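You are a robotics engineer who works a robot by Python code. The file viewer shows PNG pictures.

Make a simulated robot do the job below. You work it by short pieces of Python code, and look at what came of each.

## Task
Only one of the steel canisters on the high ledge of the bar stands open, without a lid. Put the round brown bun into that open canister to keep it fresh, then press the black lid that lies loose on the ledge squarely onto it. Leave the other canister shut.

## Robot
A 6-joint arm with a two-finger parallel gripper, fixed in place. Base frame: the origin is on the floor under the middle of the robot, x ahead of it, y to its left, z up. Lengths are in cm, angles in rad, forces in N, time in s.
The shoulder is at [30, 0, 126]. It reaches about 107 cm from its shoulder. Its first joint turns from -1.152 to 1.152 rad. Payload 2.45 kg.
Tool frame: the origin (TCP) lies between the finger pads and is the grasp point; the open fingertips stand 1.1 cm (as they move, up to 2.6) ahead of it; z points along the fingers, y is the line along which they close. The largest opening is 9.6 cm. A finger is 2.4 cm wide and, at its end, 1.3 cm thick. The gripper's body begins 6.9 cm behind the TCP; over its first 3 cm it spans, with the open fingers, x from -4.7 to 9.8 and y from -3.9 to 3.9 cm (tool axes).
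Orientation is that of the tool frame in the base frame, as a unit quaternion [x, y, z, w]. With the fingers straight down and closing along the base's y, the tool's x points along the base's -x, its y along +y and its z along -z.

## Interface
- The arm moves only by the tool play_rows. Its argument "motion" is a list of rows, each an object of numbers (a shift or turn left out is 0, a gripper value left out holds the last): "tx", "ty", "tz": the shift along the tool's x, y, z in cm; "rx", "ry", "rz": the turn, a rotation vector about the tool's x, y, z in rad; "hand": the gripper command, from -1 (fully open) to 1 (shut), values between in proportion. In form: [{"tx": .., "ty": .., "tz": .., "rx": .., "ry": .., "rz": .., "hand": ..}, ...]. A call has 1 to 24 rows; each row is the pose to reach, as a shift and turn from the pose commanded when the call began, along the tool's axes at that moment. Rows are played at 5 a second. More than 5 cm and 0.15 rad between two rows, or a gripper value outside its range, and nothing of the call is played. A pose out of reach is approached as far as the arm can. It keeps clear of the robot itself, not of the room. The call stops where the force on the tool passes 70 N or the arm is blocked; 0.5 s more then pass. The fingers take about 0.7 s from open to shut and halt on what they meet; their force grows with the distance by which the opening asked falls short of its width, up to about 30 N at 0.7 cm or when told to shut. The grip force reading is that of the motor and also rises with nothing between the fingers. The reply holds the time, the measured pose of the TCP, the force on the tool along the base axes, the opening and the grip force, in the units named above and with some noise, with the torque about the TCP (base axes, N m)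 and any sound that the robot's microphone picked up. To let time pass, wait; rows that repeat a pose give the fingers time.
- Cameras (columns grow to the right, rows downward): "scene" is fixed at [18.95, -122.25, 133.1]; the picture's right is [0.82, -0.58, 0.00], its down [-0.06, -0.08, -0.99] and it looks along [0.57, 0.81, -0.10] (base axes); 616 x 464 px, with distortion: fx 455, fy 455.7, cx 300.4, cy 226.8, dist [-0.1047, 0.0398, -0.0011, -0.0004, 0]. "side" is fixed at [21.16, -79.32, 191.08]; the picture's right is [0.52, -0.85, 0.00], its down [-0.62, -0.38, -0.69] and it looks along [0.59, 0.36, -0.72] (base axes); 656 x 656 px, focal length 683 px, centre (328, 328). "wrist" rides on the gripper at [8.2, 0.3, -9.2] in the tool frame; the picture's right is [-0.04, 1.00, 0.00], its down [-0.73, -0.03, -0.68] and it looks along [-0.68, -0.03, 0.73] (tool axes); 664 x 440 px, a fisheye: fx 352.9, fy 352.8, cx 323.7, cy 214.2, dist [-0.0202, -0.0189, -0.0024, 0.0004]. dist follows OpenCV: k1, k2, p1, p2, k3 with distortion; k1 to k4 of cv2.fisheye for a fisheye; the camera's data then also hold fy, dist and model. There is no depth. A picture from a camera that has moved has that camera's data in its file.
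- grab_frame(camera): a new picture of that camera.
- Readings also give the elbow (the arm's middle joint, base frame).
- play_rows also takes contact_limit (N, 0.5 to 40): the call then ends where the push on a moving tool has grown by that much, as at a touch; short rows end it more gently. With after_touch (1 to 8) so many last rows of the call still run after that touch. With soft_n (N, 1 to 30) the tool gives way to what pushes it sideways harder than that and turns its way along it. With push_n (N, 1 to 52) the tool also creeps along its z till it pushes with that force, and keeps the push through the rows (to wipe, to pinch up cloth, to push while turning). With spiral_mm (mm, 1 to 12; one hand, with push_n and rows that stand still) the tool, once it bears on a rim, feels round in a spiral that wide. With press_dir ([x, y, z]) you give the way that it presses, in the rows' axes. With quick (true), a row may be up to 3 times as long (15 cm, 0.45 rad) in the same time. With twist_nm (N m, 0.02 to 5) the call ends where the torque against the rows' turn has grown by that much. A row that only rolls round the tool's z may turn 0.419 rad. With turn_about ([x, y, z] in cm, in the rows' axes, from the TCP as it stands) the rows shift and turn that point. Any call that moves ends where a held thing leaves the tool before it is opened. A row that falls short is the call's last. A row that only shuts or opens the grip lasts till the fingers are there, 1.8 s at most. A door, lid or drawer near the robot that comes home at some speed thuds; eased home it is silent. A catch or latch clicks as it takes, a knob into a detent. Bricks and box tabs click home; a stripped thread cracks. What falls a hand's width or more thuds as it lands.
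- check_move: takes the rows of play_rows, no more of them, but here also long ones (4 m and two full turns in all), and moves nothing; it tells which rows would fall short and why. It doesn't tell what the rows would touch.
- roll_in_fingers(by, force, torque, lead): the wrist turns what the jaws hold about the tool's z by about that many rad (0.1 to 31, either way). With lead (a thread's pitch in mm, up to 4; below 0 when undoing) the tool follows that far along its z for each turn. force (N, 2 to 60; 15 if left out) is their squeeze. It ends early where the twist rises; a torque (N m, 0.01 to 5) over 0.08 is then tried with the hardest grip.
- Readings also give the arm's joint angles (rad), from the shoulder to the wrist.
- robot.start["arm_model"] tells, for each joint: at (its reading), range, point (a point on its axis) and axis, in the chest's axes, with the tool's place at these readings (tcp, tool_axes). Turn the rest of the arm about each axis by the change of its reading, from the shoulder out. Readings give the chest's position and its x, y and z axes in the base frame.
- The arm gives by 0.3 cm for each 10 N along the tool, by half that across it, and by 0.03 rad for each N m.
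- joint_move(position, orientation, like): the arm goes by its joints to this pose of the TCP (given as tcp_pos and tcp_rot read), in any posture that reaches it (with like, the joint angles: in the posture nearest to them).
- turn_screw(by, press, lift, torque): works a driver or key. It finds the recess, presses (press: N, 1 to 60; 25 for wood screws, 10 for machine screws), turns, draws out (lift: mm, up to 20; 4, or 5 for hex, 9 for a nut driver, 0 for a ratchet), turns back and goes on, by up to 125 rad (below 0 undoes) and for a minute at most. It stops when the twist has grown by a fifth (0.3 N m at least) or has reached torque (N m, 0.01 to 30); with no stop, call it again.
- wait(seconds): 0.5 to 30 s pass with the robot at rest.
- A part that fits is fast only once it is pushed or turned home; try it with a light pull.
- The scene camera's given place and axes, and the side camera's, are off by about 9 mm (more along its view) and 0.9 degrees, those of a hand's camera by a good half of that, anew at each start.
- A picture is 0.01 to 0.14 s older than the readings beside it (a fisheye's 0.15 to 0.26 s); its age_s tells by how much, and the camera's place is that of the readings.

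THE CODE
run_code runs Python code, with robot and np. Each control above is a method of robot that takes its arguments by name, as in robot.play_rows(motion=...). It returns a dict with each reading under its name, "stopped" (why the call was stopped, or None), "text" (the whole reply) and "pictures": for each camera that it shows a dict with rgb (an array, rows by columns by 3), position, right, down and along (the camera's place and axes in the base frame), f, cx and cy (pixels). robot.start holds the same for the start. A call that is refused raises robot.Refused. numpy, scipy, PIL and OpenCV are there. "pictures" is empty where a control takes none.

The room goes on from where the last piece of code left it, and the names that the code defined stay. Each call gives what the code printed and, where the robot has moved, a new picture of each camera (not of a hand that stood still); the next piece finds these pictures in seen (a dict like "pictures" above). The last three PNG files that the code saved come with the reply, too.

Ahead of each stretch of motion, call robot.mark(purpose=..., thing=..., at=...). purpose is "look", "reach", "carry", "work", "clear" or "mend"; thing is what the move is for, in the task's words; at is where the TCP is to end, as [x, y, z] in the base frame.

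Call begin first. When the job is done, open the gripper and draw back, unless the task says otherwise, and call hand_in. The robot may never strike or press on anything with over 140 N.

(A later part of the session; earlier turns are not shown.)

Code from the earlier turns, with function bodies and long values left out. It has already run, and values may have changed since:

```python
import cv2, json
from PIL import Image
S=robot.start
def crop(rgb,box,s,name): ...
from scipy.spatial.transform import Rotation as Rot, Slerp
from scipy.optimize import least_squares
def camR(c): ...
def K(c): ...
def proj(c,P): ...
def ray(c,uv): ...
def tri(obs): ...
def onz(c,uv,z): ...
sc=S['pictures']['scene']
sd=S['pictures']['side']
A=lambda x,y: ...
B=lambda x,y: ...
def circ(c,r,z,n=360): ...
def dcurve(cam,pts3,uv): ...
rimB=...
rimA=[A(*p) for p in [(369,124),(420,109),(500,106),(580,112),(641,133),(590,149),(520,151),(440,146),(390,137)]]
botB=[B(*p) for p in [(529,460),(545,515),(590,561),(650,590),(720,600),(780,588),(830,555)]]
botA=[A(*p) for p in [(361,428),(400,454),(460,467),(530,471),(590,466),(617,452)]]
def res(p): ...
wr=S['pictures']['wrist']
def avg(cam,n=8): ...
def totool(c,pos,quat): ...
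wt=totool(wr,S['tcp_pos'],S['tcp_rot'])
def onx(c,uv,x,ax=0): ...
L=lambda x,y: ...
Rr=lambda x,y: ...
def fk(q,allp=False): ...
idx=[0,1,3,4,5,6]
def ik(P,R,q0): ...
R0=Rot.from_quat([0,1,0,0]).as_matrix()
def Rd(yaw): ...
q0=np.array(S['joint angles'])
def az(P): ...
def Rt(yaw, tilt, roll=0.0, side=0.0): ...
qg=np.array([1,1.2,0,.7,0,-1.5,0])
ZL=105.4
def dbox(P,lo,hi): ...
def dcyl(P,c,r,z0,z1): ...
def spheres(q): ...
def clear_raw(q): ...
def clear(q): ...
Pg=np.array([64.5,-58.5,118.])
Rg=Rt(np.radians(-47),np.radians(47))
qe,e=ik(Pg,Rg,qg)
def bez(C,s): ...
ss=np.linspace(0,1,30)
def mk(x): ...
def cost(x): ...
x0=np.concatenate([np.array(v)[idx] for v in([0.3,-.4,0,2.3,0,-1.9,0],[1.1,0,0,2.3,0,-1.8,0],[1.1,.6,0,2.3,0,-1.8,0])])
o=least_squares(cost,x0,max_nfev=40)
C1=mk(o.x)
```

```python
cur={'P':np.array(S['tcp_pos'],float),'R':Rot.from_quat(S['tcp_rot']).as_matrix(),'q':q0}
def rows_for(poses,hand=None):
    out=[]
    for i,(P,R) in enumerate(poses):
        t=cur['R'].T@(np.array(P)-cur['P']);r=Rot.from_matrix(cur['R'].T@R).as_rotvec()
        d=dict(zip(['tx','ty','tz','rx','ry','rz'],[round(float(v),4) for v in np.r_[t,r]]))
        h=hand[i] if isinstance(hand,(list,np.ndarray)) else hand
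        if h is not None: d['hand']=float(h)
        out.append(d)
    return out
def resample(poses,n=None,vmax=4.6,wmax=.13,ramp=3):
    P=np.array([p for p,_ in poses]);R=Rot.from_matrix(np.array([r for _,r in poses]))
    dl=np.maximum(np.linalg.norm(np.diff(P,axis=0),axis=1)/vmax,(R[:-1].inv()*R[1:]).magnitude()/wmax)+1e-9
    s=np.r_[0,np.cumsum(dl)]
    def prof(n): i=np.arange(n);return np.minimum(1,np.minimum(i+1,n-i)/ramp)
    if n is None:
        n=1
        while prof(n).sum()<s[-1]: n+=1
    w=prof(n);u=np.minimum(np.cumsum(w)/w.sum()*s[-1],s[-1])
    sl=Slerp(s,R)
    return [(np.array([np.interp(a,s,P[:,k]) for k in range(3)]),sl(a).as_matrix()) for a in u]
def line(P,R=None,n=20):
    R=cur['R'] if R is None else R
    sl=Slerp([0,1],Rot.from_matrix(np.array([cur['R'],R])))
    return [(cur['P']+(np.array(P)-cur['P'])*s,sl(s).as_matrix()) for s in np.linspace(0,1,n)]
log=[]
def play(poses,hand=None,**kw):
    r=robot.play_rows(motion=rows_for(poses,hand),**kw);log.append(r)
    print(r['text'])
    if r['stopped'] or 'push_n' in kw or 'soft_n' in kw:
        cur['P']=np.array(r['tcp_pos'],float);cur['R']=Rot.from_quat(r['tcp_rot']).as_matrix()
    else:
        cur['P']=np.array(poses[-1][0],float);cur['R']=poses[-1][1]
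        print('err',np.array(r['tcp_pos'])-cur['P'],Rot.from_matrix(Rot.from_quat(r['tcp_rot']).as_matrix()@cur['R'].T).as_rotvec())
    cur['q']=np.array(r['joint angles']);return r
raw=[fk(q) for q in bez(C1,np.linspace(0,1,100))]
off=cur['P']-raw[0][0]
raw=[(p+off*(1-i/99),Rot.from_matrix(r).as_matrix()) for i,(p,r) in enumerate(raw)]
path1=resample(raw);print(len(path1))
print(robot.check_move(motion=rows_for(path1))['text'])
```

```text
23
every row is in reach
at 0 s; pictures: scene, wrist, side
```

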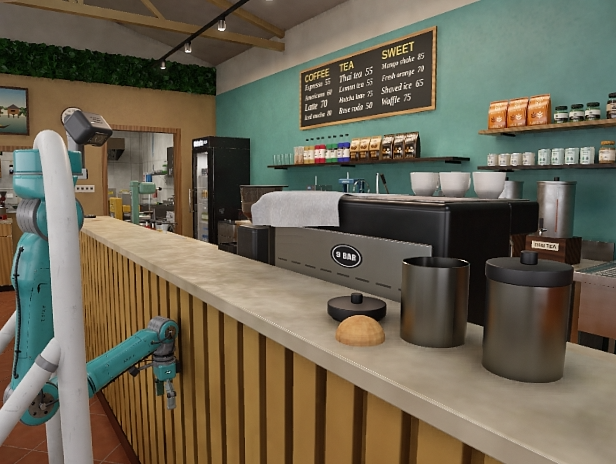

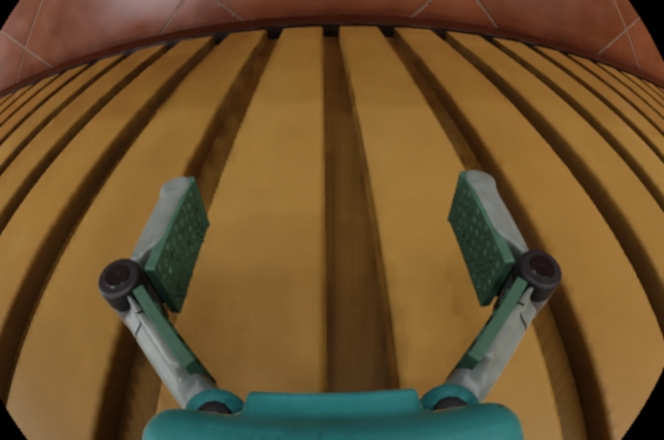

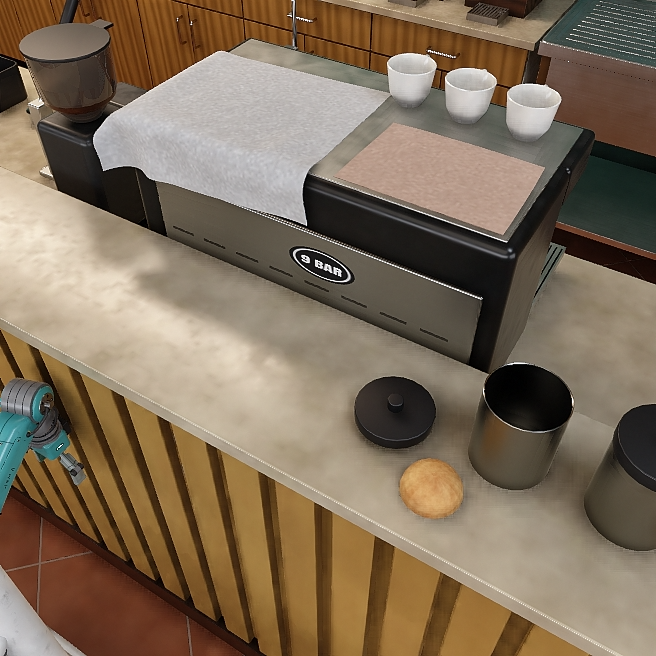

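```python
tp=tri([(sc,(171,408.5)),(sd,(81.3,480.3))]);print(tp)
wr0=avg('wrist');sc0=avg('scene',12);sd0=avg('side',12)
assert np.linalg.norm(tp[0]-np.array([60.42,4.2,66.4]))<3.5
robot.mark(purpose='reach',thing='round brown bun',at=[float(v) for v in Pg])
r=play(path1,-1);print(r['pictures'].keys())
```

```text
(array([60.139,  5.107, 64.462]), [np.float64(0.7177850210603561), np.float64(0.7177850210603673)])
time_s: 5.7
tcp_pos: [64.32, -58.57, 118.04]
tcp_rot: [0.367, 0.839, -0.162, 0.366]
wrist_force: [-0.3, 0.0, -1.0]
ft_torque: [0.01, -0.01, 0.0]
width: 9.62
gripper_force: 0.1
joint angles: [1.11, 0.791, 0.0, 2.002, 0.225, -1.979, -0.106]
elbow: [45.62, -31.03, 97.56]
joints allow a turn about the tool's z of: [2.967, -2.793]
chest position: [30.27, -0.11, 125.93]
chest axes: [[1.0, 0.0, -0.0017], [0.0, 1.0, 0.0008], [0.0017, -0.0008, 1.0]]
err [-0.18 -0.07  0.04] [-0.005 -0.    -0.006]
dict_keys([])
at 6 s; pictures: scene, wrist, side
```

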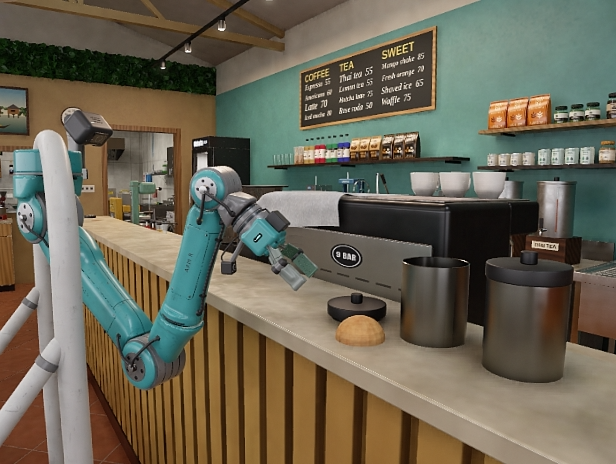

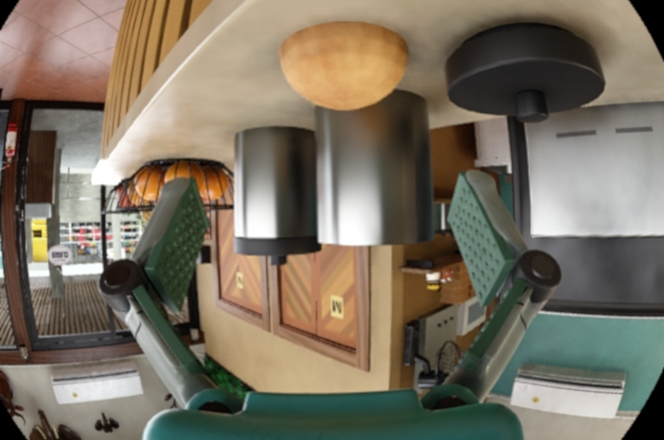

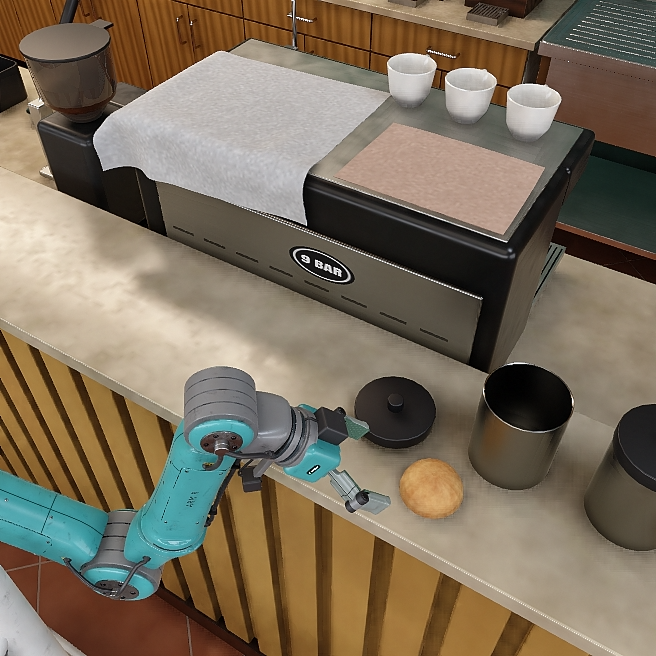

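```python
wr1=avg('wrist',10);sc1=avg('scene');sd1=avg('side');r1=r
print({k:wr1[k] for k in['position','right','down','along']})
for i in range(3):
    g=robot.grab_frame(camera='wrist');print(g['text'],g['pictures']['wrist']['position'],g['pictures']['wrist']['along'])
w=totool(wr1,r['tcp_pos'],r['tcp_rot']);print({k:w[k] for k in['position','right','down','along']})
w=totool(wr0,S['tcp_pos'],S['tcp_rot']);print({k:w[k] for k in['position','right','down','along']})
crop(sc1['rgb'],(240,220,330,300),12,'a.png')
crop(sd1['rgb'],(300,400,410,525),9,'b.png')
crop(wr1['rgb'],(220,0,620,280),3,'c.png')
```

```text
{'position': array([ 56.08, -49.21, 118.41]), 'right': array([0.752, 0.658, 0.026]), 'down': array([-0.018, -0.019,  1.   ]), 'along': array([ 0.659, -0.752, -0.002])}
taken [ 56.08 -49.21 118.41] [ 0.659 -0.752 -0.002]
taken [ 56.08 -49.21 118.41] [ 0.659 -0.752 -0.002]
taken [ 56.08 -49.21 118.41] [ 0.659 -0.752 -0.002]
{'position': array([ 8.196,  0.284, -9.402]), 'right': array([-0.039,  0.999, -0.001]), 'down': array([-0.735, -0.029, -0.678]), 'along': array([-0.677, -0.026,  0.735])}
{'position': array([ 8.31,  0.28, -9.23]), 'right': array([-0.042,  0.999, -0.001]), 'down': array([-0.734, -0.032, -0.678]), 'along': array([-0.678, -0.028,  0.735])}
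at 6 s; pictures: a.png, b.png, c.png
```

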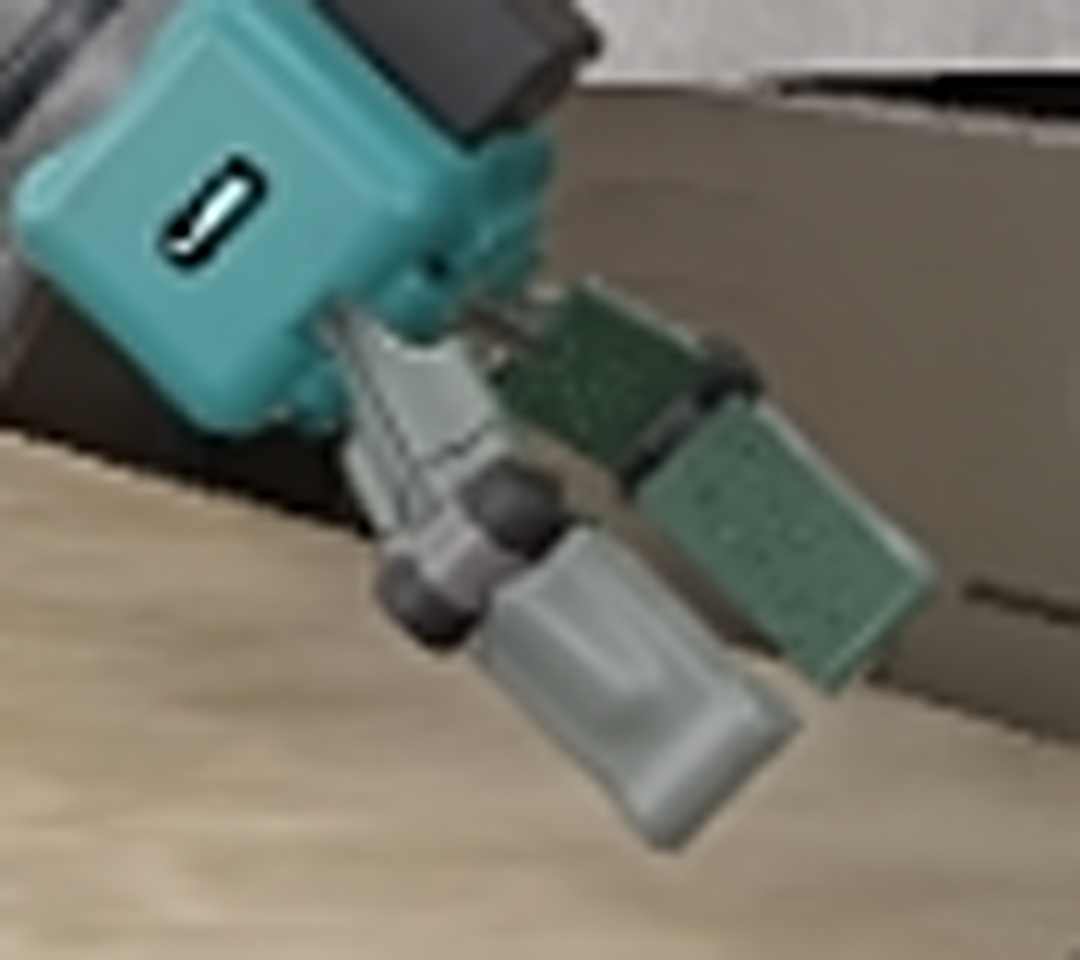

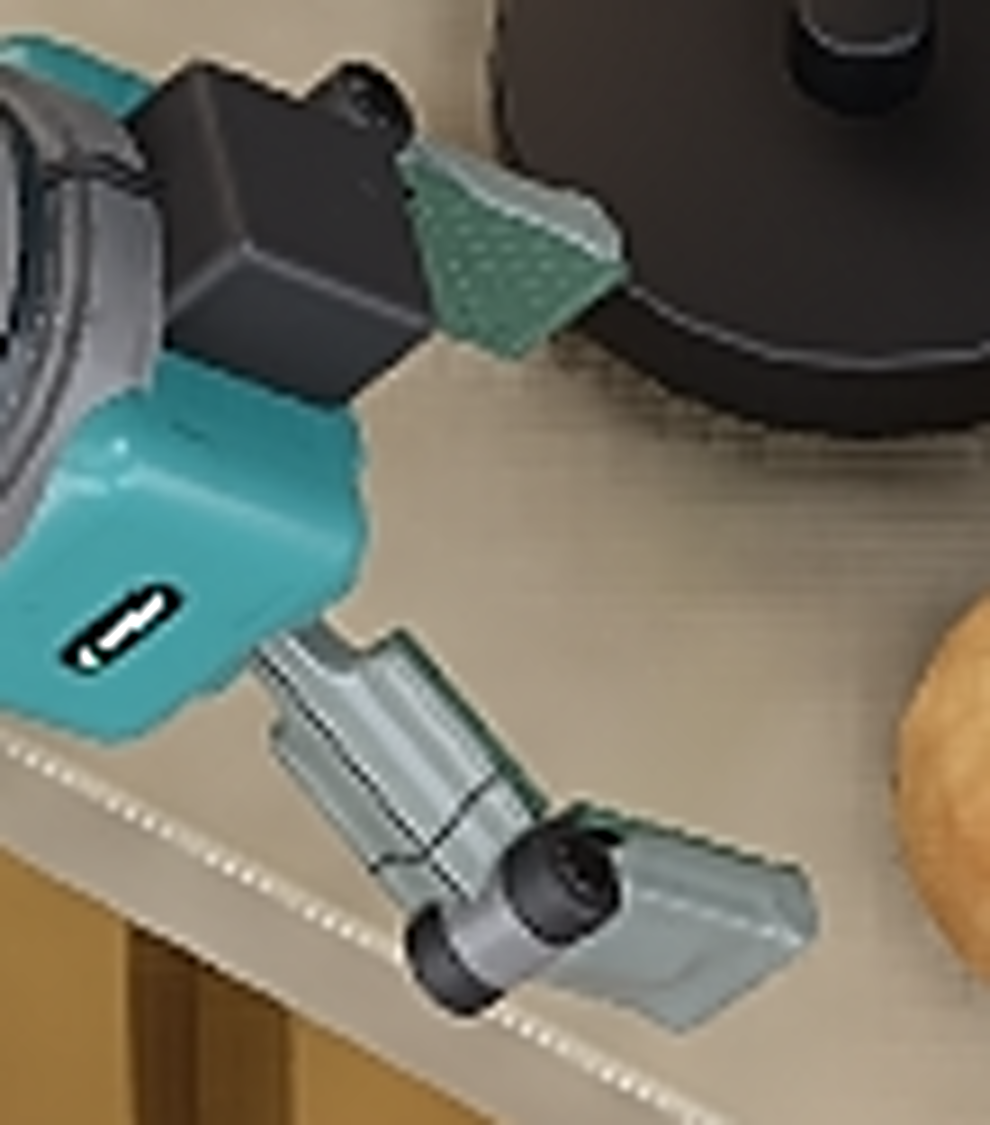

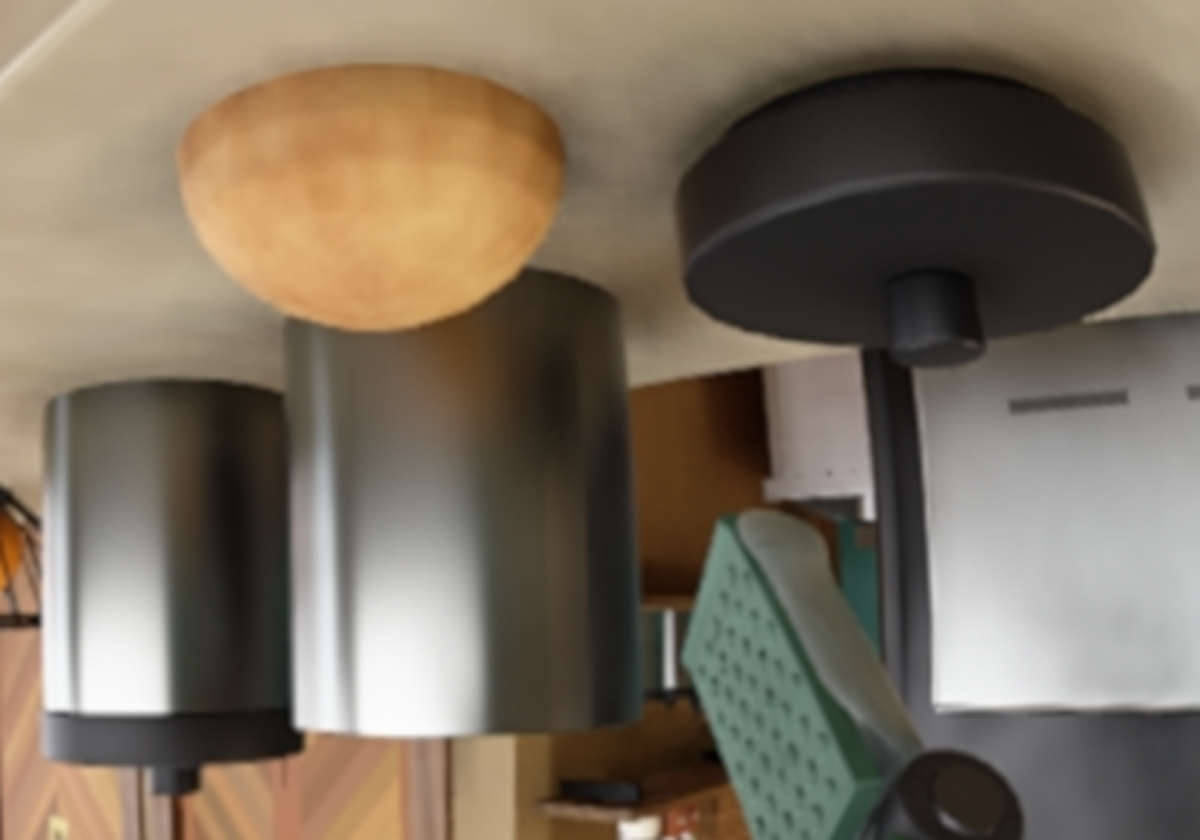

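```python
from scipy.spatial import ConvexHull
def CP(x0,y0,s): return lambda *pts:[(x0+(x+.5)/s-.5,y0+(y+.5)/s-.5) for x,y in pts]
def adj(c,d):
    e=dict(c);R=Rot.from_rotvec(d[3:6]).as_matrix();e['position']=c['position']+d[:3]
    for k in['right','down','along']: e[k]=R@c[k]
    return e
def toworld(c,P,R):
    d=dict(c);d['position']=P+R@c['position']
    for k in['right','down','along']: d[k]=R@c[k]
    return d
WT=dict(wt);WT['position']=np.array([8.22,.29,-9.23]);WT['right']=np.array([-.041,.999,-.001]);WT['down']=np.array([-.7345,-.0305,-.678]);WT['along']=np.array([-.6775,-.027,.735])
def pose_from(wp,r):
    Rc=camR(wp).T@camR(WT);Pc=wp['position']-Rc@WT['position']
    Rm=Rot.from_matrix(np.array([Rc,Rot.from_quat(r['tcp_rot']).as_matrix()])).mean().as_matrix()
    return (Pc+np.array(r['tcp_pos']))/2,Rm
poses=[pose_from(wr0,S),pose_from(wr1,r1)];print([p[0] for p in poses])
from scipy.ndimage import map_coordinates,gaussian_filter1d
def bun_edge(img,c,rmin,rmax,n=36):
    f=img.astype(float);g=(f[...,0]-f[...,2])-0.22*f[...,1]
    out=[]
    for a in np.linspace(0,2*np.pi,n,endpoint=False):
        rr=np.arange(rmin,rmax,.1);v=map_coordinates(g,[c[1]+rr*np.sin(a),c[0]+rr*np.cos(a)],order=1)
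        d=gaussian_filter1d(v,8,order=1);i=d.argmin();out.append((c[0]+rr[i]*np.cos(a),c[1]+rr[i]*np.sin(a)))
    return out
bA=bun_edge(sc0['rgb'],(360,332),10,32);bB=bun_edge(sd0['rgb'],(431,488),22,40);bW=bun_edge(wr1['rgb'],(344,62),32,75)
a12=CP(240,220,12);b9=CP(300,400,9);c3=CP(220,0,3);a7=CP(120,300,7);b7=CP(0,370,7);l12=CP(320,280,12);A4=CP(310,230,4);B4=CP(336,340,4)
G0=dict(a=(1.13,.08),zt=(1.0,.1),zb=(-3.4,.5),kx=(1.4,.3),ky=(6,.3),kz=(-3.7,.5),ly=(-3.8,.3),lz=(-10,2),
 cx=(83.1,5),cy=(-72.6,5),cr=(6,1),czt=(119,5),zl=(105.4,5),lx=(80,5),ly2=(-55.3,5),lr=(6.1,1),lzt=(108.3,5),lzb=(106.5,5),kr=(1.17,.5),kzt=(110,5),bx=(71.3,5),by=(-65.7,5),br=(4.4,1),bh=(4.3,1),bn=(2,.5),bm=(2,.5),ex=(63.3,5),ex2=(96,5),ea=(0,.02))
names=list(G0)
def feat(g,n):
    k,sy,sx=n
    return {'tip':(sx*g['a'],sy*4.81,g['zt']),'back':(sx*g['a'],sy*4.81,g['zb']),'cap':(sx*g['kx'],sy*g['ky'],g['kz']),'logo':(0,g['ly'],g['lz'])}[k]
PT=[] # cam, pose index, feature, uv, sigma
for n,p in [(('tip',1,-1),(928,580)),(('tip',1,1),(828,692)),(('back',1,-1),(742,398)),(('back',1,1),(638,497)),(('logo',0,0),(212,212)),(('cap',-1,0),(470,553))]: PT.append(('sc',1,n,a12(p)[0],.5))
for n,p in [(('tip',1,-1),(622,270)),(('tip',1,1),(512,360)),(('back',1,-1),(400,160)),(('cap',1,-1),(358,98)),(('cap',-1,-1),(575,860)),(('logo',0,0),(122,628)),(('back',-1,-1),(578,803)),(('tip',-1,-1),(797,865))]: PT.append(('sd',1,n,b9(p)[0],.6))
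for n,p in [(('logo',0,0),(335,503)),(('tip',1,1),(260,668)),(('tip',1,-1),(305,661)),(('cap',-1,0),(362,660))]: PT.append(('sc',0,n,a7(p)[0],.6))
for n,p in [(('logo',0,0),(420,540)),(('cap',-1,0),(540,697))]: PT.append(('sd',0,n,b7(p)[0],.6))
for n,p in [(('tip',-1,1),L(458,108)),(('tip',-1,-1),L(518,298)),(('back',-1,1),L(298,478)),(('back',-1,-1),L(400,648)),(('cap',-1,1),L(148,497)),(('tip',1,1),Rr(243,88)),(('tip',1,-1),Rr(191,275)),(('back',1,1),Rr(420,450)),(('back',1,-1),Rr(326,624)),(('cap',1,1),Rr(570,463))]: PT.append(('wt',None,n,p,1.2))
def bunpts(g,n=60):
    out=[]
    for t in np.linspace(0,np.pi/2-.02,24):
        u=np.sin(t);out.append(circ((g['bx'],g['by']),g['br']*(1-u**g['bn'])**(1/g['bm']),g['zl']+g['bh']*u,n))
    return np.concatenate(out)
def shape(g,n):
    c=(g['cx'],g['cy']);l=(g['lx'],g['ly2'])
    if n=='rim': return circ(c,g['cr'],g['czt'],120)
    if n=='can': return np.concatenate([circ(c,g['cr'],z,120) for z in np.linspace(g['zl'],g['czt'],6)])
    if n=='lidtop': return circ(l,g['lr']-.05,g['lzt'],120)
    if n=='lidbot': return circ(l,g['lr'],g['lzb'],120)
    if n=='knobtop': return circ(l,g['kr'],g['kzt'],60)
    if n=='knob': return np.r_[circ(l,g['kr'],g['kzt'],60),circ(l,g['kr'],g['lzt'],60)]
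    if n=='bun': return bunpts(g)
def dhull(cam,pts,uv):
    h=ConvexHull(proj(cam,pts));return (np.array(uv)@h.equations[:,:2].T+h.equations[:,2]).max(1)
CV=[('sd','rim',rimB,.7),('sc','rim',rimA,.7),('sd','can',botB+B4((560,310),(885,440)),.7),('sc','can',botA+A4((365,280),(630,290)),.7),
 (1,'can',c3((286,330),(292,700),(622,310),(638,560),(641,715),(300,729),(370,736),(450,737),(550,733),(630,723),(530,267),(580,278),(615,296)),.7),
 (1,'lidtop',c3((686,275),(720,232),(800,195),(900,178),(1000,179),(1080,196),(1140,230),(1153,255),(1120,297),(1050,329),(860,344),(760,333),(705,307)),.7),
 (1,'lidbot',c3((680,185),(720,140),(1070,110),(1120,152)),.7),
 (1,'knob',c3((892,350),(984,345),(940,366),(930,269),(887,290),(975,288)),.7),
 ('sd','lidtop',B4((76,265),(110,190),(170,153),(235,145),(310,162),(375,215),(399,280),(375,345),(310,390),(240,401),(160,382),(100,332)),.7),
 ('sd','lidbot',B4((240,434),(160,417),(330,414)),.7),
 ('sd','knob',B4((207,245),(270,245),(239,213),(237,291)),.7),
 ('sc','lidtop',l12((92,275),(180,215),(300,193),(600,203),(720,235),(795,295),(700,345),(500,372),(300,358),(170,325)),.7),
 ('sc','lidbot',l12((100,400),(785,425)),.7),
 ('sc','knob',l12((372,220),(516,220),(445,153),(445,288)),.7),
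 ('sc','bun',bA,1.),('sd','bun',bB,1.),(1,'bun',bW,1.4)]
LN=[('sd','ex',[B(0,648),B(500,915),(0,320),(200,427)]+b9((10,745),(720,1120)),1.),('sc','ex',[A(0,450),A(480,675)],1.),(1,'ex',c3((0,82),(95,0)),1.5),
    ('sd','ex2',[B(300,0),B(610,135),B(1100,350),(0,168)],1.),(1,'ex2',c3((640,385),(850,348),(1190,313)),1.5),('sc','ex2',a12((10,428),(370,540),(1070,742))+l12((60,8),(950,270)),1.)]
EXTRA=[]
def unpack(x):
    g=dict(zip(names,x[18:18+len(names)]));o=18+len(names)
    ps=[(P+x[o+6*i:o+6*i+3],Rot.from_rotvec(x[o+6*i+3:o+6*i+6]).as_matrix()@R) for i,(P,R) in enumerate(poses)]
    cams={'sc':adj(sc,x[:6]),'sd':adj(sd,x[6:12]),'wt':adj(WT,x[12:18])}
    for i,(P,R) in enumerate(ps): cams[i]=toworld(cams['wt'],P,R)
    return g,ps,cams
def solve(verbose=True):
    mu=np.r_[np.zeros(18),[G0[n][0] for n in names],np.zeros(6*len(poses))]
    sg=np.r_[[.8]*3,[.011]*3,[.8]*3,[.011]*3,[.4]*3,[.007]*3,[G0[n][1] for n in names],np.tile([.06]*3+[.002]*3,len(poses))]
    def f(x,split=False):
        g,ps,cams=unpack(x);r=[(x-mu)/sg]
        for c,i,n,uv,s in PT:
            p=np.array(feat(g,n))
            if i is not None: p=ps[i][0]+ps[i][1]@p
            r.append((proj(cams[c],p)[0]-uv)/s)
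        for c,n,uv,s in CV: r.append(dhull(cams[c],shape(g,n),uv)/s)
        for c,n,uv,s in LN:
            p=np.array([g[n],-60,g['zl']-(.1 if n=='ex' else 0)]);nn=np.cross(p-cams[c]['position'],[g['ea'],1,0]);nn/=np.linalg.norm(nn)
            r.append(ray(cams[c],uv)@nn*cams[c]['f']/s)
        for fn in EXTRA: r.append(fn(g,ps,cams))
        return r if split else np.concatenate(r)
    o=least_squares(f,mu,x_scale=sg,loss='soft_l1',f_scale=1.5,max_nfev=30)
    cov=np.linalg.inv(o.jac.T@o.jac);sdv=np.sqrt(np.diag(cov))
    g,ps,cams=unpack(o.x)
    print('cams',o.x[:6],o.x[6:12],o.x[12:18]);print({n:(round(float(g[n]),2),round(float(sdv[18+i]),2)) for i,n in enumerate(names)})
    if verbose:
        rr=f(o.x,True);print('pt rms',np.sqrt(np.mean(np.concatenate(rr[1:1+len(PT)])**2)),np.abs(np.concatenate(rr[1:1+len(PT)])).max())
        for d,v in zip(CV+LN+[('x','x')]*len(EXTRA),rr[1+len(PT):]): print(d[0],d[1],round(v.mean(),2),round(v.std(),2),end=' | ')
    return g,ps,cams
g,ps,cams=solve()
```

```text
[array([60.376, 10.03 , 67.401]), array([ 64.287, -58.526, 118.105])]
code12:43: RuntimeWarning: divide by zero encountered in scalar power
  u=np.sin(t);out.append(circ((g['bx'],g['by']),g['br']*(1-u**g['bn'])**(1/g['bm']),g['zl']+g['bh']*u,n))
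code3:3: RuntimeWarning: invalid value encountered in multiply
  t=np.linspace(0,2*np.pi,n,endpoint=False);return np.c_[c[0]+r*np.cos(t),c[1]+r*np.sin(t),np.full(n,z)]
code12:43: RuntimeWarning: invalid value encountered in scalar power
  u=np.sin(t);out.append(circ((g['bx'],g['by']),g['br']*(1-u**g['bn'])**(1/g['bm']),g['zl']+g['bh']*u,n))
code2:10: RuntimeWarning: invalid value encountered in matmul
  P=np.atleast_2d(np.array(P,float)); Q=(P-c['position'])@camR(c).T
Traceback (most recent call last):
  File "code12", line 100, in <module>
    g,ps,cams=solve()
              ~~~~~^^
  File "code12", line 92, in solve
    o=least_squares(f,mu,x_scale=sg,loss='soft_l1',f_scale=1.5,max_nfev=30)
  File "code12", line 86, in f
    for c,n,uv,s in CV: r.append(dhull(cams[c],shape(g,n),uv)/s)
                                 ~~~~~^^^^^^^^^^^^^^^^^^^^^^^
  File "code12", line 55, in dhull
    h=ConvexHull(proj(cam,pts));return (np.array(uv)@h.equations[:,:2].T+h.equations[:,2]).max(1)
ValueError: Points cannot contain NaN
at 6 s; pictures: none, as the robot has not moved
```

```python
def bunpts(g,n=60):
    out=[]
    for t in np.linspace(0,np.pi/2-.02,24):
        u=np.sin(t);out.append(circ((g['bx'],g['by']),g['br']*(1-u**max(g['bn'],.5))**(1/max(g['bm'],.5)),g['zl']+g['bh']*u,n))
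    return np.concatenate(out)
def solve(verbose=True):
    mu=np.r_[np.zeros(18),[G0[n][0] for n in names],np.zeros(6*len(poses))]
    sg=np.r_[[.8]*3,[.011]*3,[.8]*3,[.011]*3,[.4]*3,[.007]*3,[G0[n][1] for n in names],np.tile([.06]*3+[.002]*3,len(poses))]
    def f(y,split=False):
        g,ps,cams=unpack(mu+y*sg);r=[y]
        for c,i,n,uv,s in PT:
            p=np.array(feat(g,n))
            if i is not None: p=ps[i][0]+ps[i][1]@p
            r.append((proj(cams[c],p)[0]-uv)/s)
        for c,n,uv,s in CV: r.append(dhull(cams[c],shape(g,n),uv)/s)
        for c,n,uv,s in LN:
            p=np.array([g[n],-60,g['zl']-(.1 if n=='ex' else 0)]);nn=np.cross(p-cams[c]['position'],[g['ea'],1,0]);nn/=np.linalg.norm(nn)
            r.append(ray(cams[c],uv)@nn*cams[c]['f']/s)
        for fn in EXTRA: r.append(fn(g,ps,cams))
        return r if split else np.concatenate(r)
    o=least_squares(f,mu*0,max_nfev=10)
    o=least_squares(f,o.x,loss='soft_l1',f_scale=1.5,max_nfev=12)
    cov=np.linalg.inv(o.jac.T@o.jac);sdv=np.sqrt(np.diag(cov))*sg;x=mu+o.x*sg
    g,ps,cams=unpack(x)
    print('cams',x[:6],x[6:12],x[12:18]);print({n:(round(float(g[n]),2),round(float(sdv[18+i]),2)) for i,n in enumerate(names)})
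    if verbose:
        rr=f(o.x,True);print('pt rms',np.sqrt(np.mean(np.concatenate(rr[1:1+len(PT)])**2)),np.abs(np.concatenate(rr[1:1+len(PT)])).max())
        for d,v in zip(CV+LN+[('x','x')]*len(EXTRA),rr[1+len(PT):]): print(d[0],d[1],round(v.mean(),2),round(v.std(),2),end=' | ')
    return g,ps,cams
g,ps,cams=solve()
def overlay(img,cam,box,s,curves,name,pts=None):
    x0,y0,x1,y1=box
    im=cv2.resize(img[y0:y1,x0:x1],None,fx=s,fy=s,interpolation=cv2.INTER_CUBIC)
    for c in curves:
        p=proj(cam,c);p=p[ConvexHull(p).vertices];p=(p-[x0,y0]+.5)*s-.5
        cv2.polylines(im,[np.round(p*16).astype(np.int32)],True,(0,255,0),1,cv2.LINE_AA,4)
    if pts is not None:
        for p in (proj(cam,pts)-[x0,y0]+.5)*s-.5: cv2.circle(im,tuple(int(round(v)) for v in p),3,(255,0,0),-1)
    Image.fromarray(im).save(name)
sh=[shape(g,n) for n in['can','rim','lidtop','knob','bun']]
overlay(sc1['rgb'],cams['sc'],(260,230,490,360),5,sh,'a.png');overlay(sd1['rgb'],cams['sd'],(330,350,590,530),5,sh,'b.png');overlay(wr1['rgb'],cams[1],(220,0,620,280),3,sh,'c.png')
```

```text
cams [ 0.528  0.284  1.123 -0.002 -0.007  0.009] [ 1.209  0.716 -1.414  0.003 -0.006 -0.   ] [-0.044 -0.2    0.315  0.001  0.005 -0.012]
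{'a': (1.14, 0.02), 'zt': (0.93, 0.1), 'zb': (-3.32, 0.11), 'kx': (1.24, 0.06), 'ky': (6.05, 0.05), 'kz': (-3.68, 0.11), 'ly': (-3.69, 0.09), 'lz': (-9.81, 0.13), 'cx': (82.69, 0.15), 'cy': (-71.95, 0.12), 'cr': (5.74, 0.03), 'czt': (120.58, 0.11), 'zl': (107.12, 0.12), 'lx': (79.83, 0.13), 'ly2': (-55.04, 0.09), 'lr': (5.89, 0.03), 'lzt': (109.97, 0.11), 'lzb': (108.04, 0.12), 'kr': (1.11, 0.03), 'kzt': (111.8, 0.12), 'bx': (71.82, 0.11), 'by': (-64.96, 0.1), 'br': (4.34, 0.03), 'bh': (3.91, 0.11), 'bn': (1.96, 0.21), 'bm': (2.1, 0.34), 'ex': (63.55, 0.1), 'ex2': (95.31, 0.24), 'ea': (-0.0, 0.0)}
pt rms 1.1903450152275818 4.470856714496847
sd rim 0.17 0.59 | sc rim 0.1 0.5 | sd can 0.14 0.96 | sc can -0.27 0.42 | 1 can -0.12 0.36 | 1 lidtop -0.1 1.11 | 1 lidbot -0.65 1.14 | 1 knob -0.54 1.41 | sd lidtop 0.25 0.28 | sd lidbot 0.52 0.23 | sd knob -0.08 0.39 | sc lidtop -0.09 0.33 | sc lidbot -0.04 0.03 | sc knob 0.19 0.47 | sc bun -0.15 0.45 | sd bun 0.01 0.16 | 1 bun 0.05 0.24 | sd ex 0.11 0.43 | sc ex 0.18 0.74 | 1 ex -0.38 0.57 | sd ex2 0.26 0.97 | 1 ex2 -0.55 0.5 | sc ex2 -0.24 0.15 |
at 6 s; pictures: a.png, b.png, c.png
```

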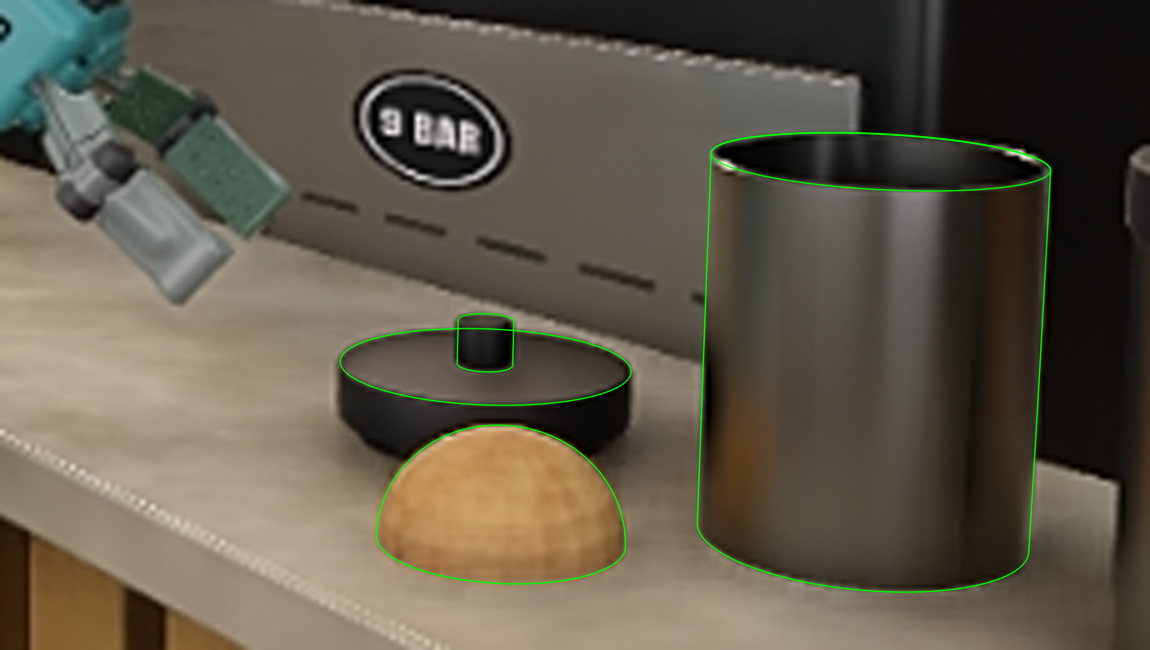

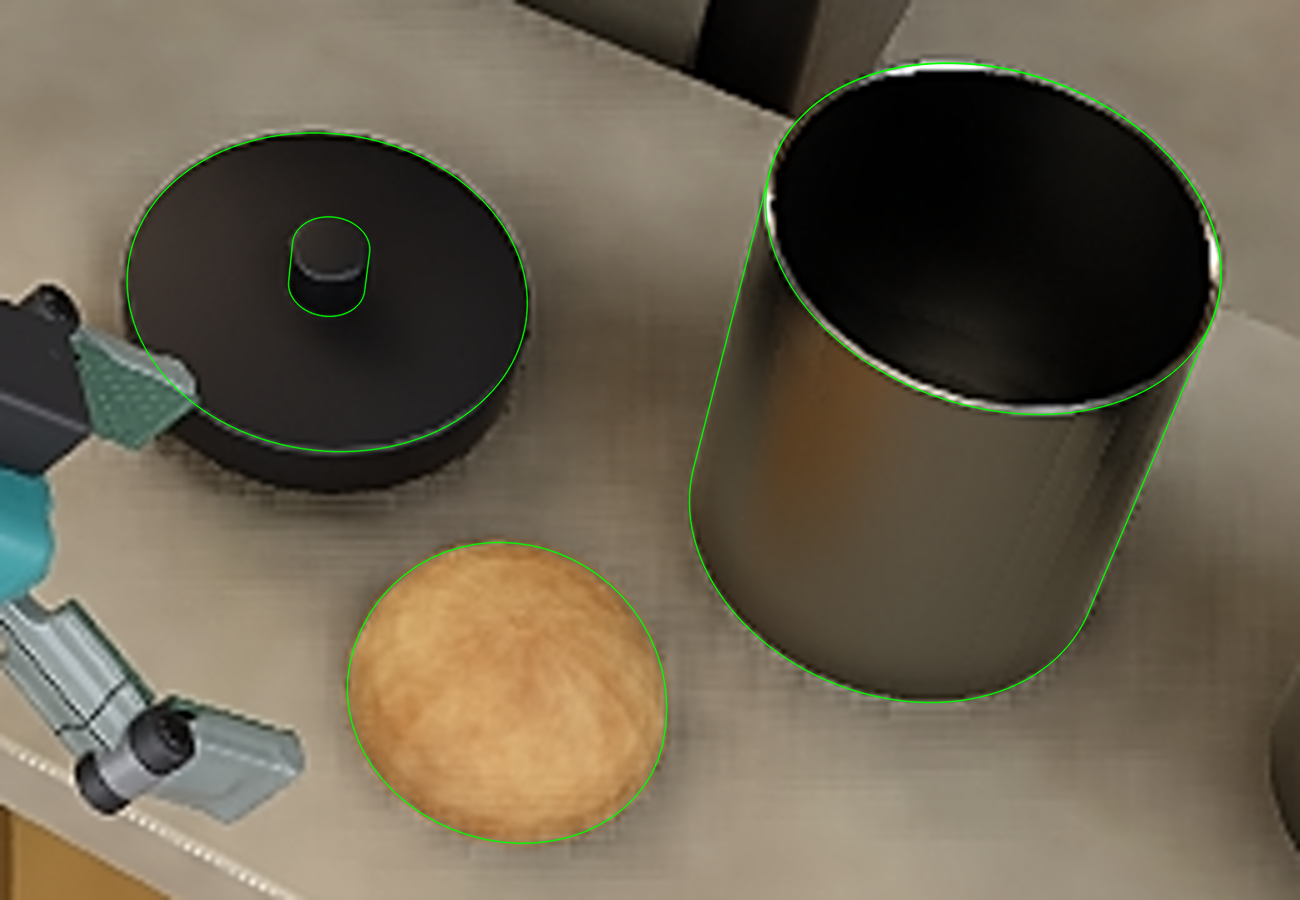

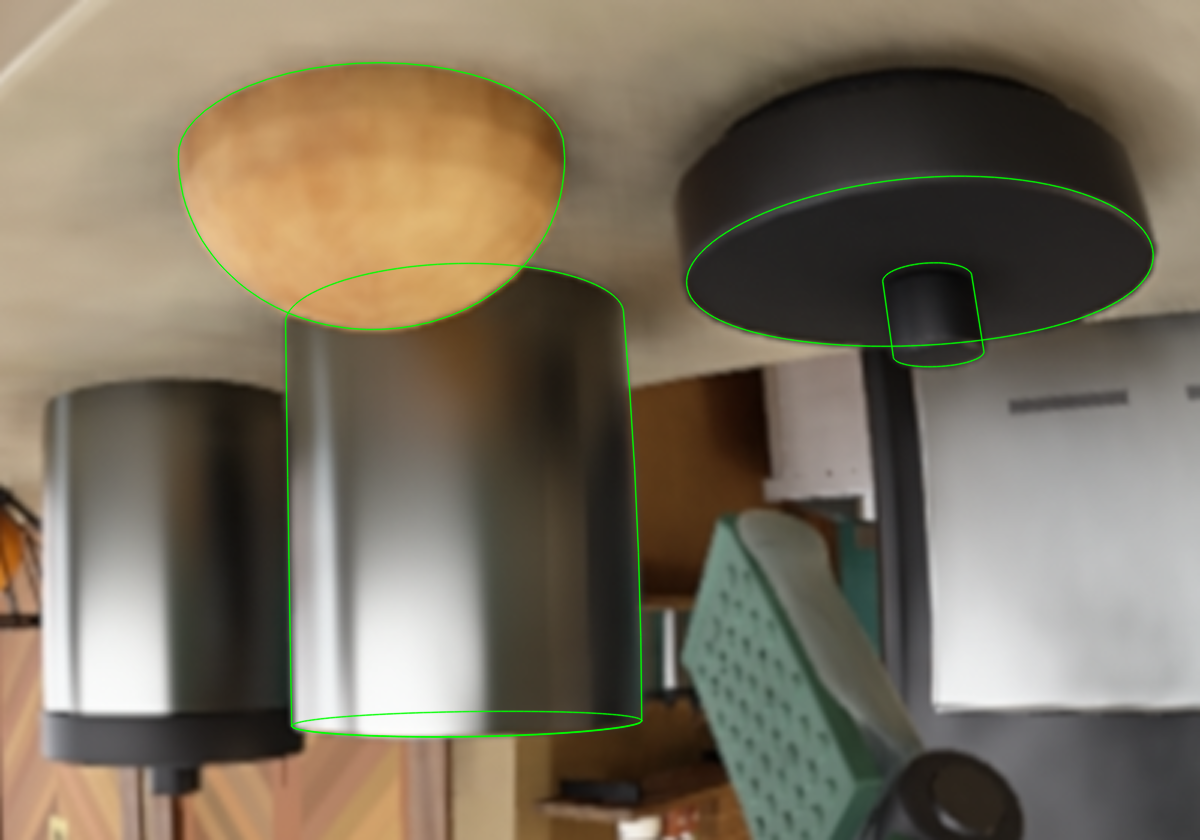

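```python
ZL=g['zl']
c2=least_squares(lambda p:np.r_[dhull(cams['sd'],np.r_[circ(p,p[2],ZL),circ(p,p[2],120)],B4((993,650),(1100,803),(1240,842),(1050,495))),dhull(cams['sc'],np.r_[circ(p,p[2],ZL),circ(p,p[2],120)],A4((690,530),(900,610),(1013,570),(700,300),(1033,300))),dhull(cams[1],np.concatenate([circ(p,p[2],z) for z in(ZL,112,116,121)]),c3((43,450),(43,680),(170,378)))],[83,-90,5.7]);print('can2',c2.x,c2.fun)
C2=c2.x
def clear_raw(q):
    out={}
    for k,(P,r) in spheres(q).items():
        d=np.min([dbox(P,(63.4,-300,103),(96,300,ZL)),dbox(P,(66.8,-300,0),(96,300,ZL)),dbox(P,(97,-64,90),(150,30,129)),dcyl(P,(g['cx'],g['cy']),5.8,ZL,120.6),dcyl(P,C2,6.1,ZL,125)],0)
        out[k]=d.min()-r
    return out
bc=np.array([g['bx'],g['by'],ZL])
for t in(38,42):
  for yaw in(-40,-35,-30):
    R=Rt(np.radians(yaw),np.radians(t));P=bc-3.45*R[:,2]
    for dz in(0,16):
        q,e=ik(P+[0,0,dz],R,qg);print(t,yaw,dz,P,q,round(e,2),clear(q))
cc=np.array([g['cx'],g['cy'],g['czt']])
for t in(15,16,17,18,20,22):
    R=Rt(az(cc),np.radians(t))
    for dz in(-2.6,4):
        P=cc+[0,0,dz]-1.5*R[:,2];q,e=ik(P,R,qg);print(t,dz,P,q,round(e,2))
lc=np.array([g['lx'],g['ly2'],g['lzt']])
for t in(36,40,44,48):
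  for yaw in(-10,0,10,20):
    R=Rt(np.radians(yaw),np.radians(t));P=lc+[0,0,1]-2.2*R[:,2]
    q,e=ik(P,R,qg);print(t,yaw,P,q,round(e,2),clear(q))
```

```text
can2 [ 82.64  -88.827   5.686] [-0.283 -1.033 -0.254  1.184 -1.253 -0.94   0.246 -0.044 -0.798  1.043  1.172  0.195]
38 -40 0 [ 70.194 -63.598 109.841] [ 1.074  0.814  0.     1.672  0.237 -1.849 -0.235] 0.0 {'upper': 10.8, 'fore': 5.4, 'hand': 6.4, 'cam': 3.1, 'fing': 1.4}
38 -40 16 [ 70.194 -63.598 109.841] [ 1.075  1.091  0.     1.584  0.26  -2.007 -0.185] 1.12 {'upper': 7.4, 'fore': 8.4, 'hand': 15.5, 'cam': 18.0, 'fing': 8.8}
38 -35 0 [ 70.081 -63.745 109.841] [ 1.094  0.823  0.     1.651  0.303 -1.856 -0.304] 0.0 {'upper': 11.2, 'fore': 6.1, 'hand': 6.4, 'cam': 3.6, 'fing': 1.4}
38 -35 16 [ 70.081 -63.745 109.841] [ 1.096  1.098  0.     1.563  0.332 -2.007 -0.241] 1.15 {'upper': 8.2, 'fore': 9.2, 'hand': 15.5, 'cam': 18.1, 'fing': 9.2}
38 -30 0 [ 69.982 -63.901 109.841] [ 1.113  0.834  0.     1.626  0.365 -1.864 -0.375] 0.0 {'upper': 11.5, 'fore': 6.8, 'hand': 6.4, 'cam': 4.0, 'fing': 1.4}
38 -30 16 [ 69.982 -63.901 109.841] [ 1.115  1.107  0.     1.536  0.4   -2.007 -0.3  ] 1.2 {'upper': 8.8, 'fore': 9.9, 'hand': 15.5, 'cam': 18.1, 'fing': 9.4}
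42 -40 0 [ 70.053 -63.48  109.686] [ 1.082  0.775  0.     1.716  0.26  -1.789 -0.234] 0.0 {'upper': 11.9, 'fore': 5.8, 'hand': 5.7, 'cam': 2.4, 'fing': 1.3}
42 -40 16 [ 70.053 -63.48  109.686] [ 1.082  1.063  0.     1.644  0.279 -1.996 -0.174] 0.0 {'upper': 7.8, 'fore': 8.5, 'hand': 16.4, 'cam': 17.6, 'fing': 9.7}
42 -35 0 [ 69.93  -63.639 109.686] [ 1.104  0.785  0.     1.694  0.331 -1.797 -0.303] 0.0 {'upper': 12.3, 'fore': 6.6, 'hand': 5.7, 'cam': 2.9, 'fing': 1.3}
42 -35 16 [ 69.93  -63.639 109.686] [ 1.104  1.071  0.     1.622  0.355 -1.997 -0.228] 0.0 {'upper': 8.5, 'fore': 9.3, 'hand': 16.4, 'cam': 17.8, 'fing': 10.1}
42 -30 0 [ 69.822 -63.809 109.686] [ 1.117  0.798  0.     1.668  0.387 -1.807 -0.37 ] 0.4 {'upper': 12.4, 'fore': 7.0, 'hand': 5.8, 'cam': 3.2, 'fing': 1.2}
42 -30 16 [ 69.822 -63.809 109.686] [ 1.117  1.081  0.     1.595  0.416 -2.    -0.283] 0.4 {'upper': 9.0, 'fore': 9.8, 'hand': 16.2, 'cam': 17.9, 'fing': 9.9}
15 -2.6 [ 82.461 -71.639 119.424] [ 0.939  1.654  0.     0.196  0.    -1.586 -0.   ] 0.07
15 4 [ 82.461 -71.639 126.024] [ 0.939  1.729  0.     0.196  0.    -1.64  -0.   ] 1.2
16 -2.6 [ 82.446 -71.619 119.417] [ 0.939  1.571  0.     0.37   0.    -1.662 -0.   ] 0.0
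16 4 [ 82.446 -71.619 126.017] [ 0.939  1.729  0.     0.196  0.    -1.629 -0.   ] 0.86
17 -2.6 [ 82.431 -71.598 119.41 ] [ 0.939  1.529  0.     0.459  0.    -1.691 -0.   ] 0.0
17 4 [ 82.431 -71.598 126.01 ] [ 0.939  1.729  0.     0.196  0.    -1.618 -0.   ] 0.53
18 -2.6 [ 82.417 -71.578 119.402] [ 0.939  1.497  0.     0.525  0.    -1.708 -0.   ] 0.0
18 4 [ 82.417 -71.578 126.002] [ 0.939  1.729  0.     0.196  0.    -1.606 -0.   ] 0.2
20 -2.6 [ 82.387 -71.538 119.385] [ 0.939  1.448  0.     0.628  0.    -1.726 -0.   ] 0.0
20 4 [ 82.387 -71.538 125.985] [ 0.939  1.618  0.     0.429  0.    -1.699 -0.   ] 0.0
22 -2.6 [ 82.359 -71.499 119.366] [ 0.939  1.407  0.     0.71   0.    -1.733 -0.   ] 0.0
22 4 [ 82.359 -71.499 125.966] [ 0.939  1.556  0.     0.56   0.    -1.732 -0.   ] 0.0
36 -10 [ 78.559 -54.813 112.754] [ 0.974  0.887  0.     1.624  0.481 -1.996 -0.482] 0.0 {'upper': 6.2, 'fore': 1.8, 'hand': 9.5, 'cam': 5.8, 'fing': 4.3}
36 0 [ 78.54  -55.038 112.754] [ 0.999  0.914  0.     1.551  0.582 -2.007 -0.622] 0.4 {'upper': 6.5, 'fore': 2.4, 'hand': 9.1, 'cam': 5.5, 'fing': 4.2}
36 10 [ 78.559 -55.262 112.754] [ 1.017  0.945  0.     1.461  0.668 -2.007 -0.771] 1.38 {'upper': 6.7, 'fore': 2.7, 'hand': 7.5, 'cam': 5.0, 'fing': 3.8}
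36 20 [ 78.618 -55.48  112.754] [ 1.028  0.983  0.     1.353  0.734 -2.007 -0.93 ] 2.59 {'upper': 6.6, 'fore': 2.8, 'hand': 5.8, 'cam': 4.4, 'fing': 3.2}
40 -10 [ 78.44  -54.792 112.659] [ 0.99   0.856  0.     1.66   0.526 -1.942 -0.475] 0.0 {'upper': 7.3, 'fore': 2.4, 'hand': 9.0, 'cam': 4.8, 'fing': 4.2}
40 0 [ 78.419 -55.038 112.659] [ 1.016  0.889  0.     1.581  0.635 -1.971 -0.611] 0.0 {'upper': 7.5, 'fore': 3.0, 'hand': 9.0, 'cam': 4.8, 'fing': 4.2}
40 10 [ 78.44  -55.283 112.659] [ 1.034  0.93   0.     1.488  0.725 -2.007 -0.753] 0.0 {'upper': 7.4, 'fore': 3.4, 'hand': 8.3, 'cam': 4.8, 'fing': 4.2}
40 20 [ 78.504 -55.521 112.659] [ 1.045  0.968  0.     1.375  0.799 -2.007 -0.909] 1.36 {'upper': 7.4, 'fore': 3.5, 'hand': 6.5, 'cam': 4.1, 'fing': 3.8}
44 -10 [ 78.328 -54.772 112.557] [ 1.004  0.824  0.     1.692  0.569 -1.885 -0.471] 0.0 {'upper': 8.5, 'fore': 3.0, 'hand': 8.3, 'cam': 3.9, 'fing': 4.1}
44 0 [ 78.305 -55.038 112.557] [ 1.032  0.86   0.     1.607  0.687 -1.918 -0.606] 0.0 {'upper': 8.5, 'fore': 3.6, 'hand': 8.3, 'cam': 3.9, 'fing': 4.1}
44 10 [ 78.328 -55.303 112.557] [ 1.052  0.904  0.     1.507  0.785 -1.96  -0.746] 0.0 {'upper': 8.4, 'fore': 3.9, 'hand': 8.3, 'cam': 3.9, 'fing': 4.1}
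44 20 [ 78.397 -55.56  112.557] [ 1.062  0.955  0.     1.391  0.86  -2.007 -0.893] 0.08 {'upper': 8.1, 'fore': 4.0, 'hand': 7.1, 'cam': 3.8, 'fing': 4.1}
48 -10 [ 78.223 -54.754 112.446] [ 1.019  0.792  0.     1.721  0.611 -1.824 -0.472] 0.0 {'upper': 9.7, 'fore': 3.5, 'hand': 7.7, 'cam': 2.9, 'fing': 4.0}
48 0 [ 78.198 -55.038 112.446] [ 1.048  0.831  0.     1.63   0.737 -1.862 -0.605] 0.0 {'upper': 9.6, 'fore': 4.1, 'hand': 7.7, 'cam': 2.9, 'fing': 4.0}
48 10 [ 78.223 -55.322 112.446] [ 1.068  0.879  0.     1.523  0.842 -1.91  -0.743] 0.0 {'upper': 9.3, 'fore': 4.4, 'hand': 7.7, 'cam': 2.9, 'fing': 4.0}
48 20 [ 78.297 -55.597 112.446] [ 1.079  0.934  0.     1.4    0.923 -1.967 -0.888] 0.0 {'upper': 8.9, 'fore': 4.5, 'hand': 7.4, 'cam': 2.9, 'fing': 4.0}
at 6 s; pictures: none, as the robot has not moved
```

```python
cur['P'],cur['R']=ps[1][0].copy(),ps[1][1].copy()
Rb=Rt(np.radians(-35),np.radians(40));Pb=bc-3.5*Rb[:,2]
path=resample(line(Pb,Rb),vmax=2.5)
print(len(path),robot.check_move(motion=rows_for(path))['text'])
robot.mark(purpose='reach',thing='round brown bun',at=[float(v) for v in Pb])
r2=play(path,-1)
wr2=avg('wrist');sc2=avg('scene');sd2=avg('side')
poses.append(pose_from(wr2,r2));print(poses[-1][0],Pb)
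cw=toworld(cams['wt'],*poses[-1])
fp=np.array([feat(g,(k,sy,sx)) for k in('tip','cap') for sy in(-1,1) for sx in(-1,1)]+[feat(g,('logo',0,0))])@poses[-1][1].T+poses[-1][0]
overlay(sc2['rgb'],cams['sc'],(290,260,400,360),10,sh,'a.png',fp);overlay(sd2['rgb'],cams['sd'],(340,410,480,540),8,sh,'b.png',fp);overlay(wr2['rgb'],cw,(120,60,540,330),3,sh[-1:]+sh[:1],'c.png',fp)
```

```text
7 every row is in reach
time_s: 8.1
tcp_pos: [70.11, -63.71, 109.87]
tcp_rot: [0.283, 0.897, -0.1, 0.324]
wrist_force: [0.4, 0.2, -0.3]
ft_torque: [0.01, 0.02, -0.01]
width: 9.62
gripper_force: 0.1
joint angles: [1.101, 0.808, 0.0, 1.682, 0.323, -1.843, -0.298]
elbow: [46.05, -31.01, 98.09]
joints allow a turn about the tool's z of: [3.316, -2.618]
chest position: [30.28, -0.12, 125.93]
chest axes: [[1.0, 0.0, -0.0017], [0.0, 1.0, 0.0009], [0.0017, -0.0009, 1.0]]
err [ 0.132 -0.037  0.067] [0.007 0.003 0.001]
[ 70.164 -63.669 109.937] [ 69.978 -63.673 109.803]
at 8 s; pictures: scene, wrist, side, a.png, b.png, c.png
```

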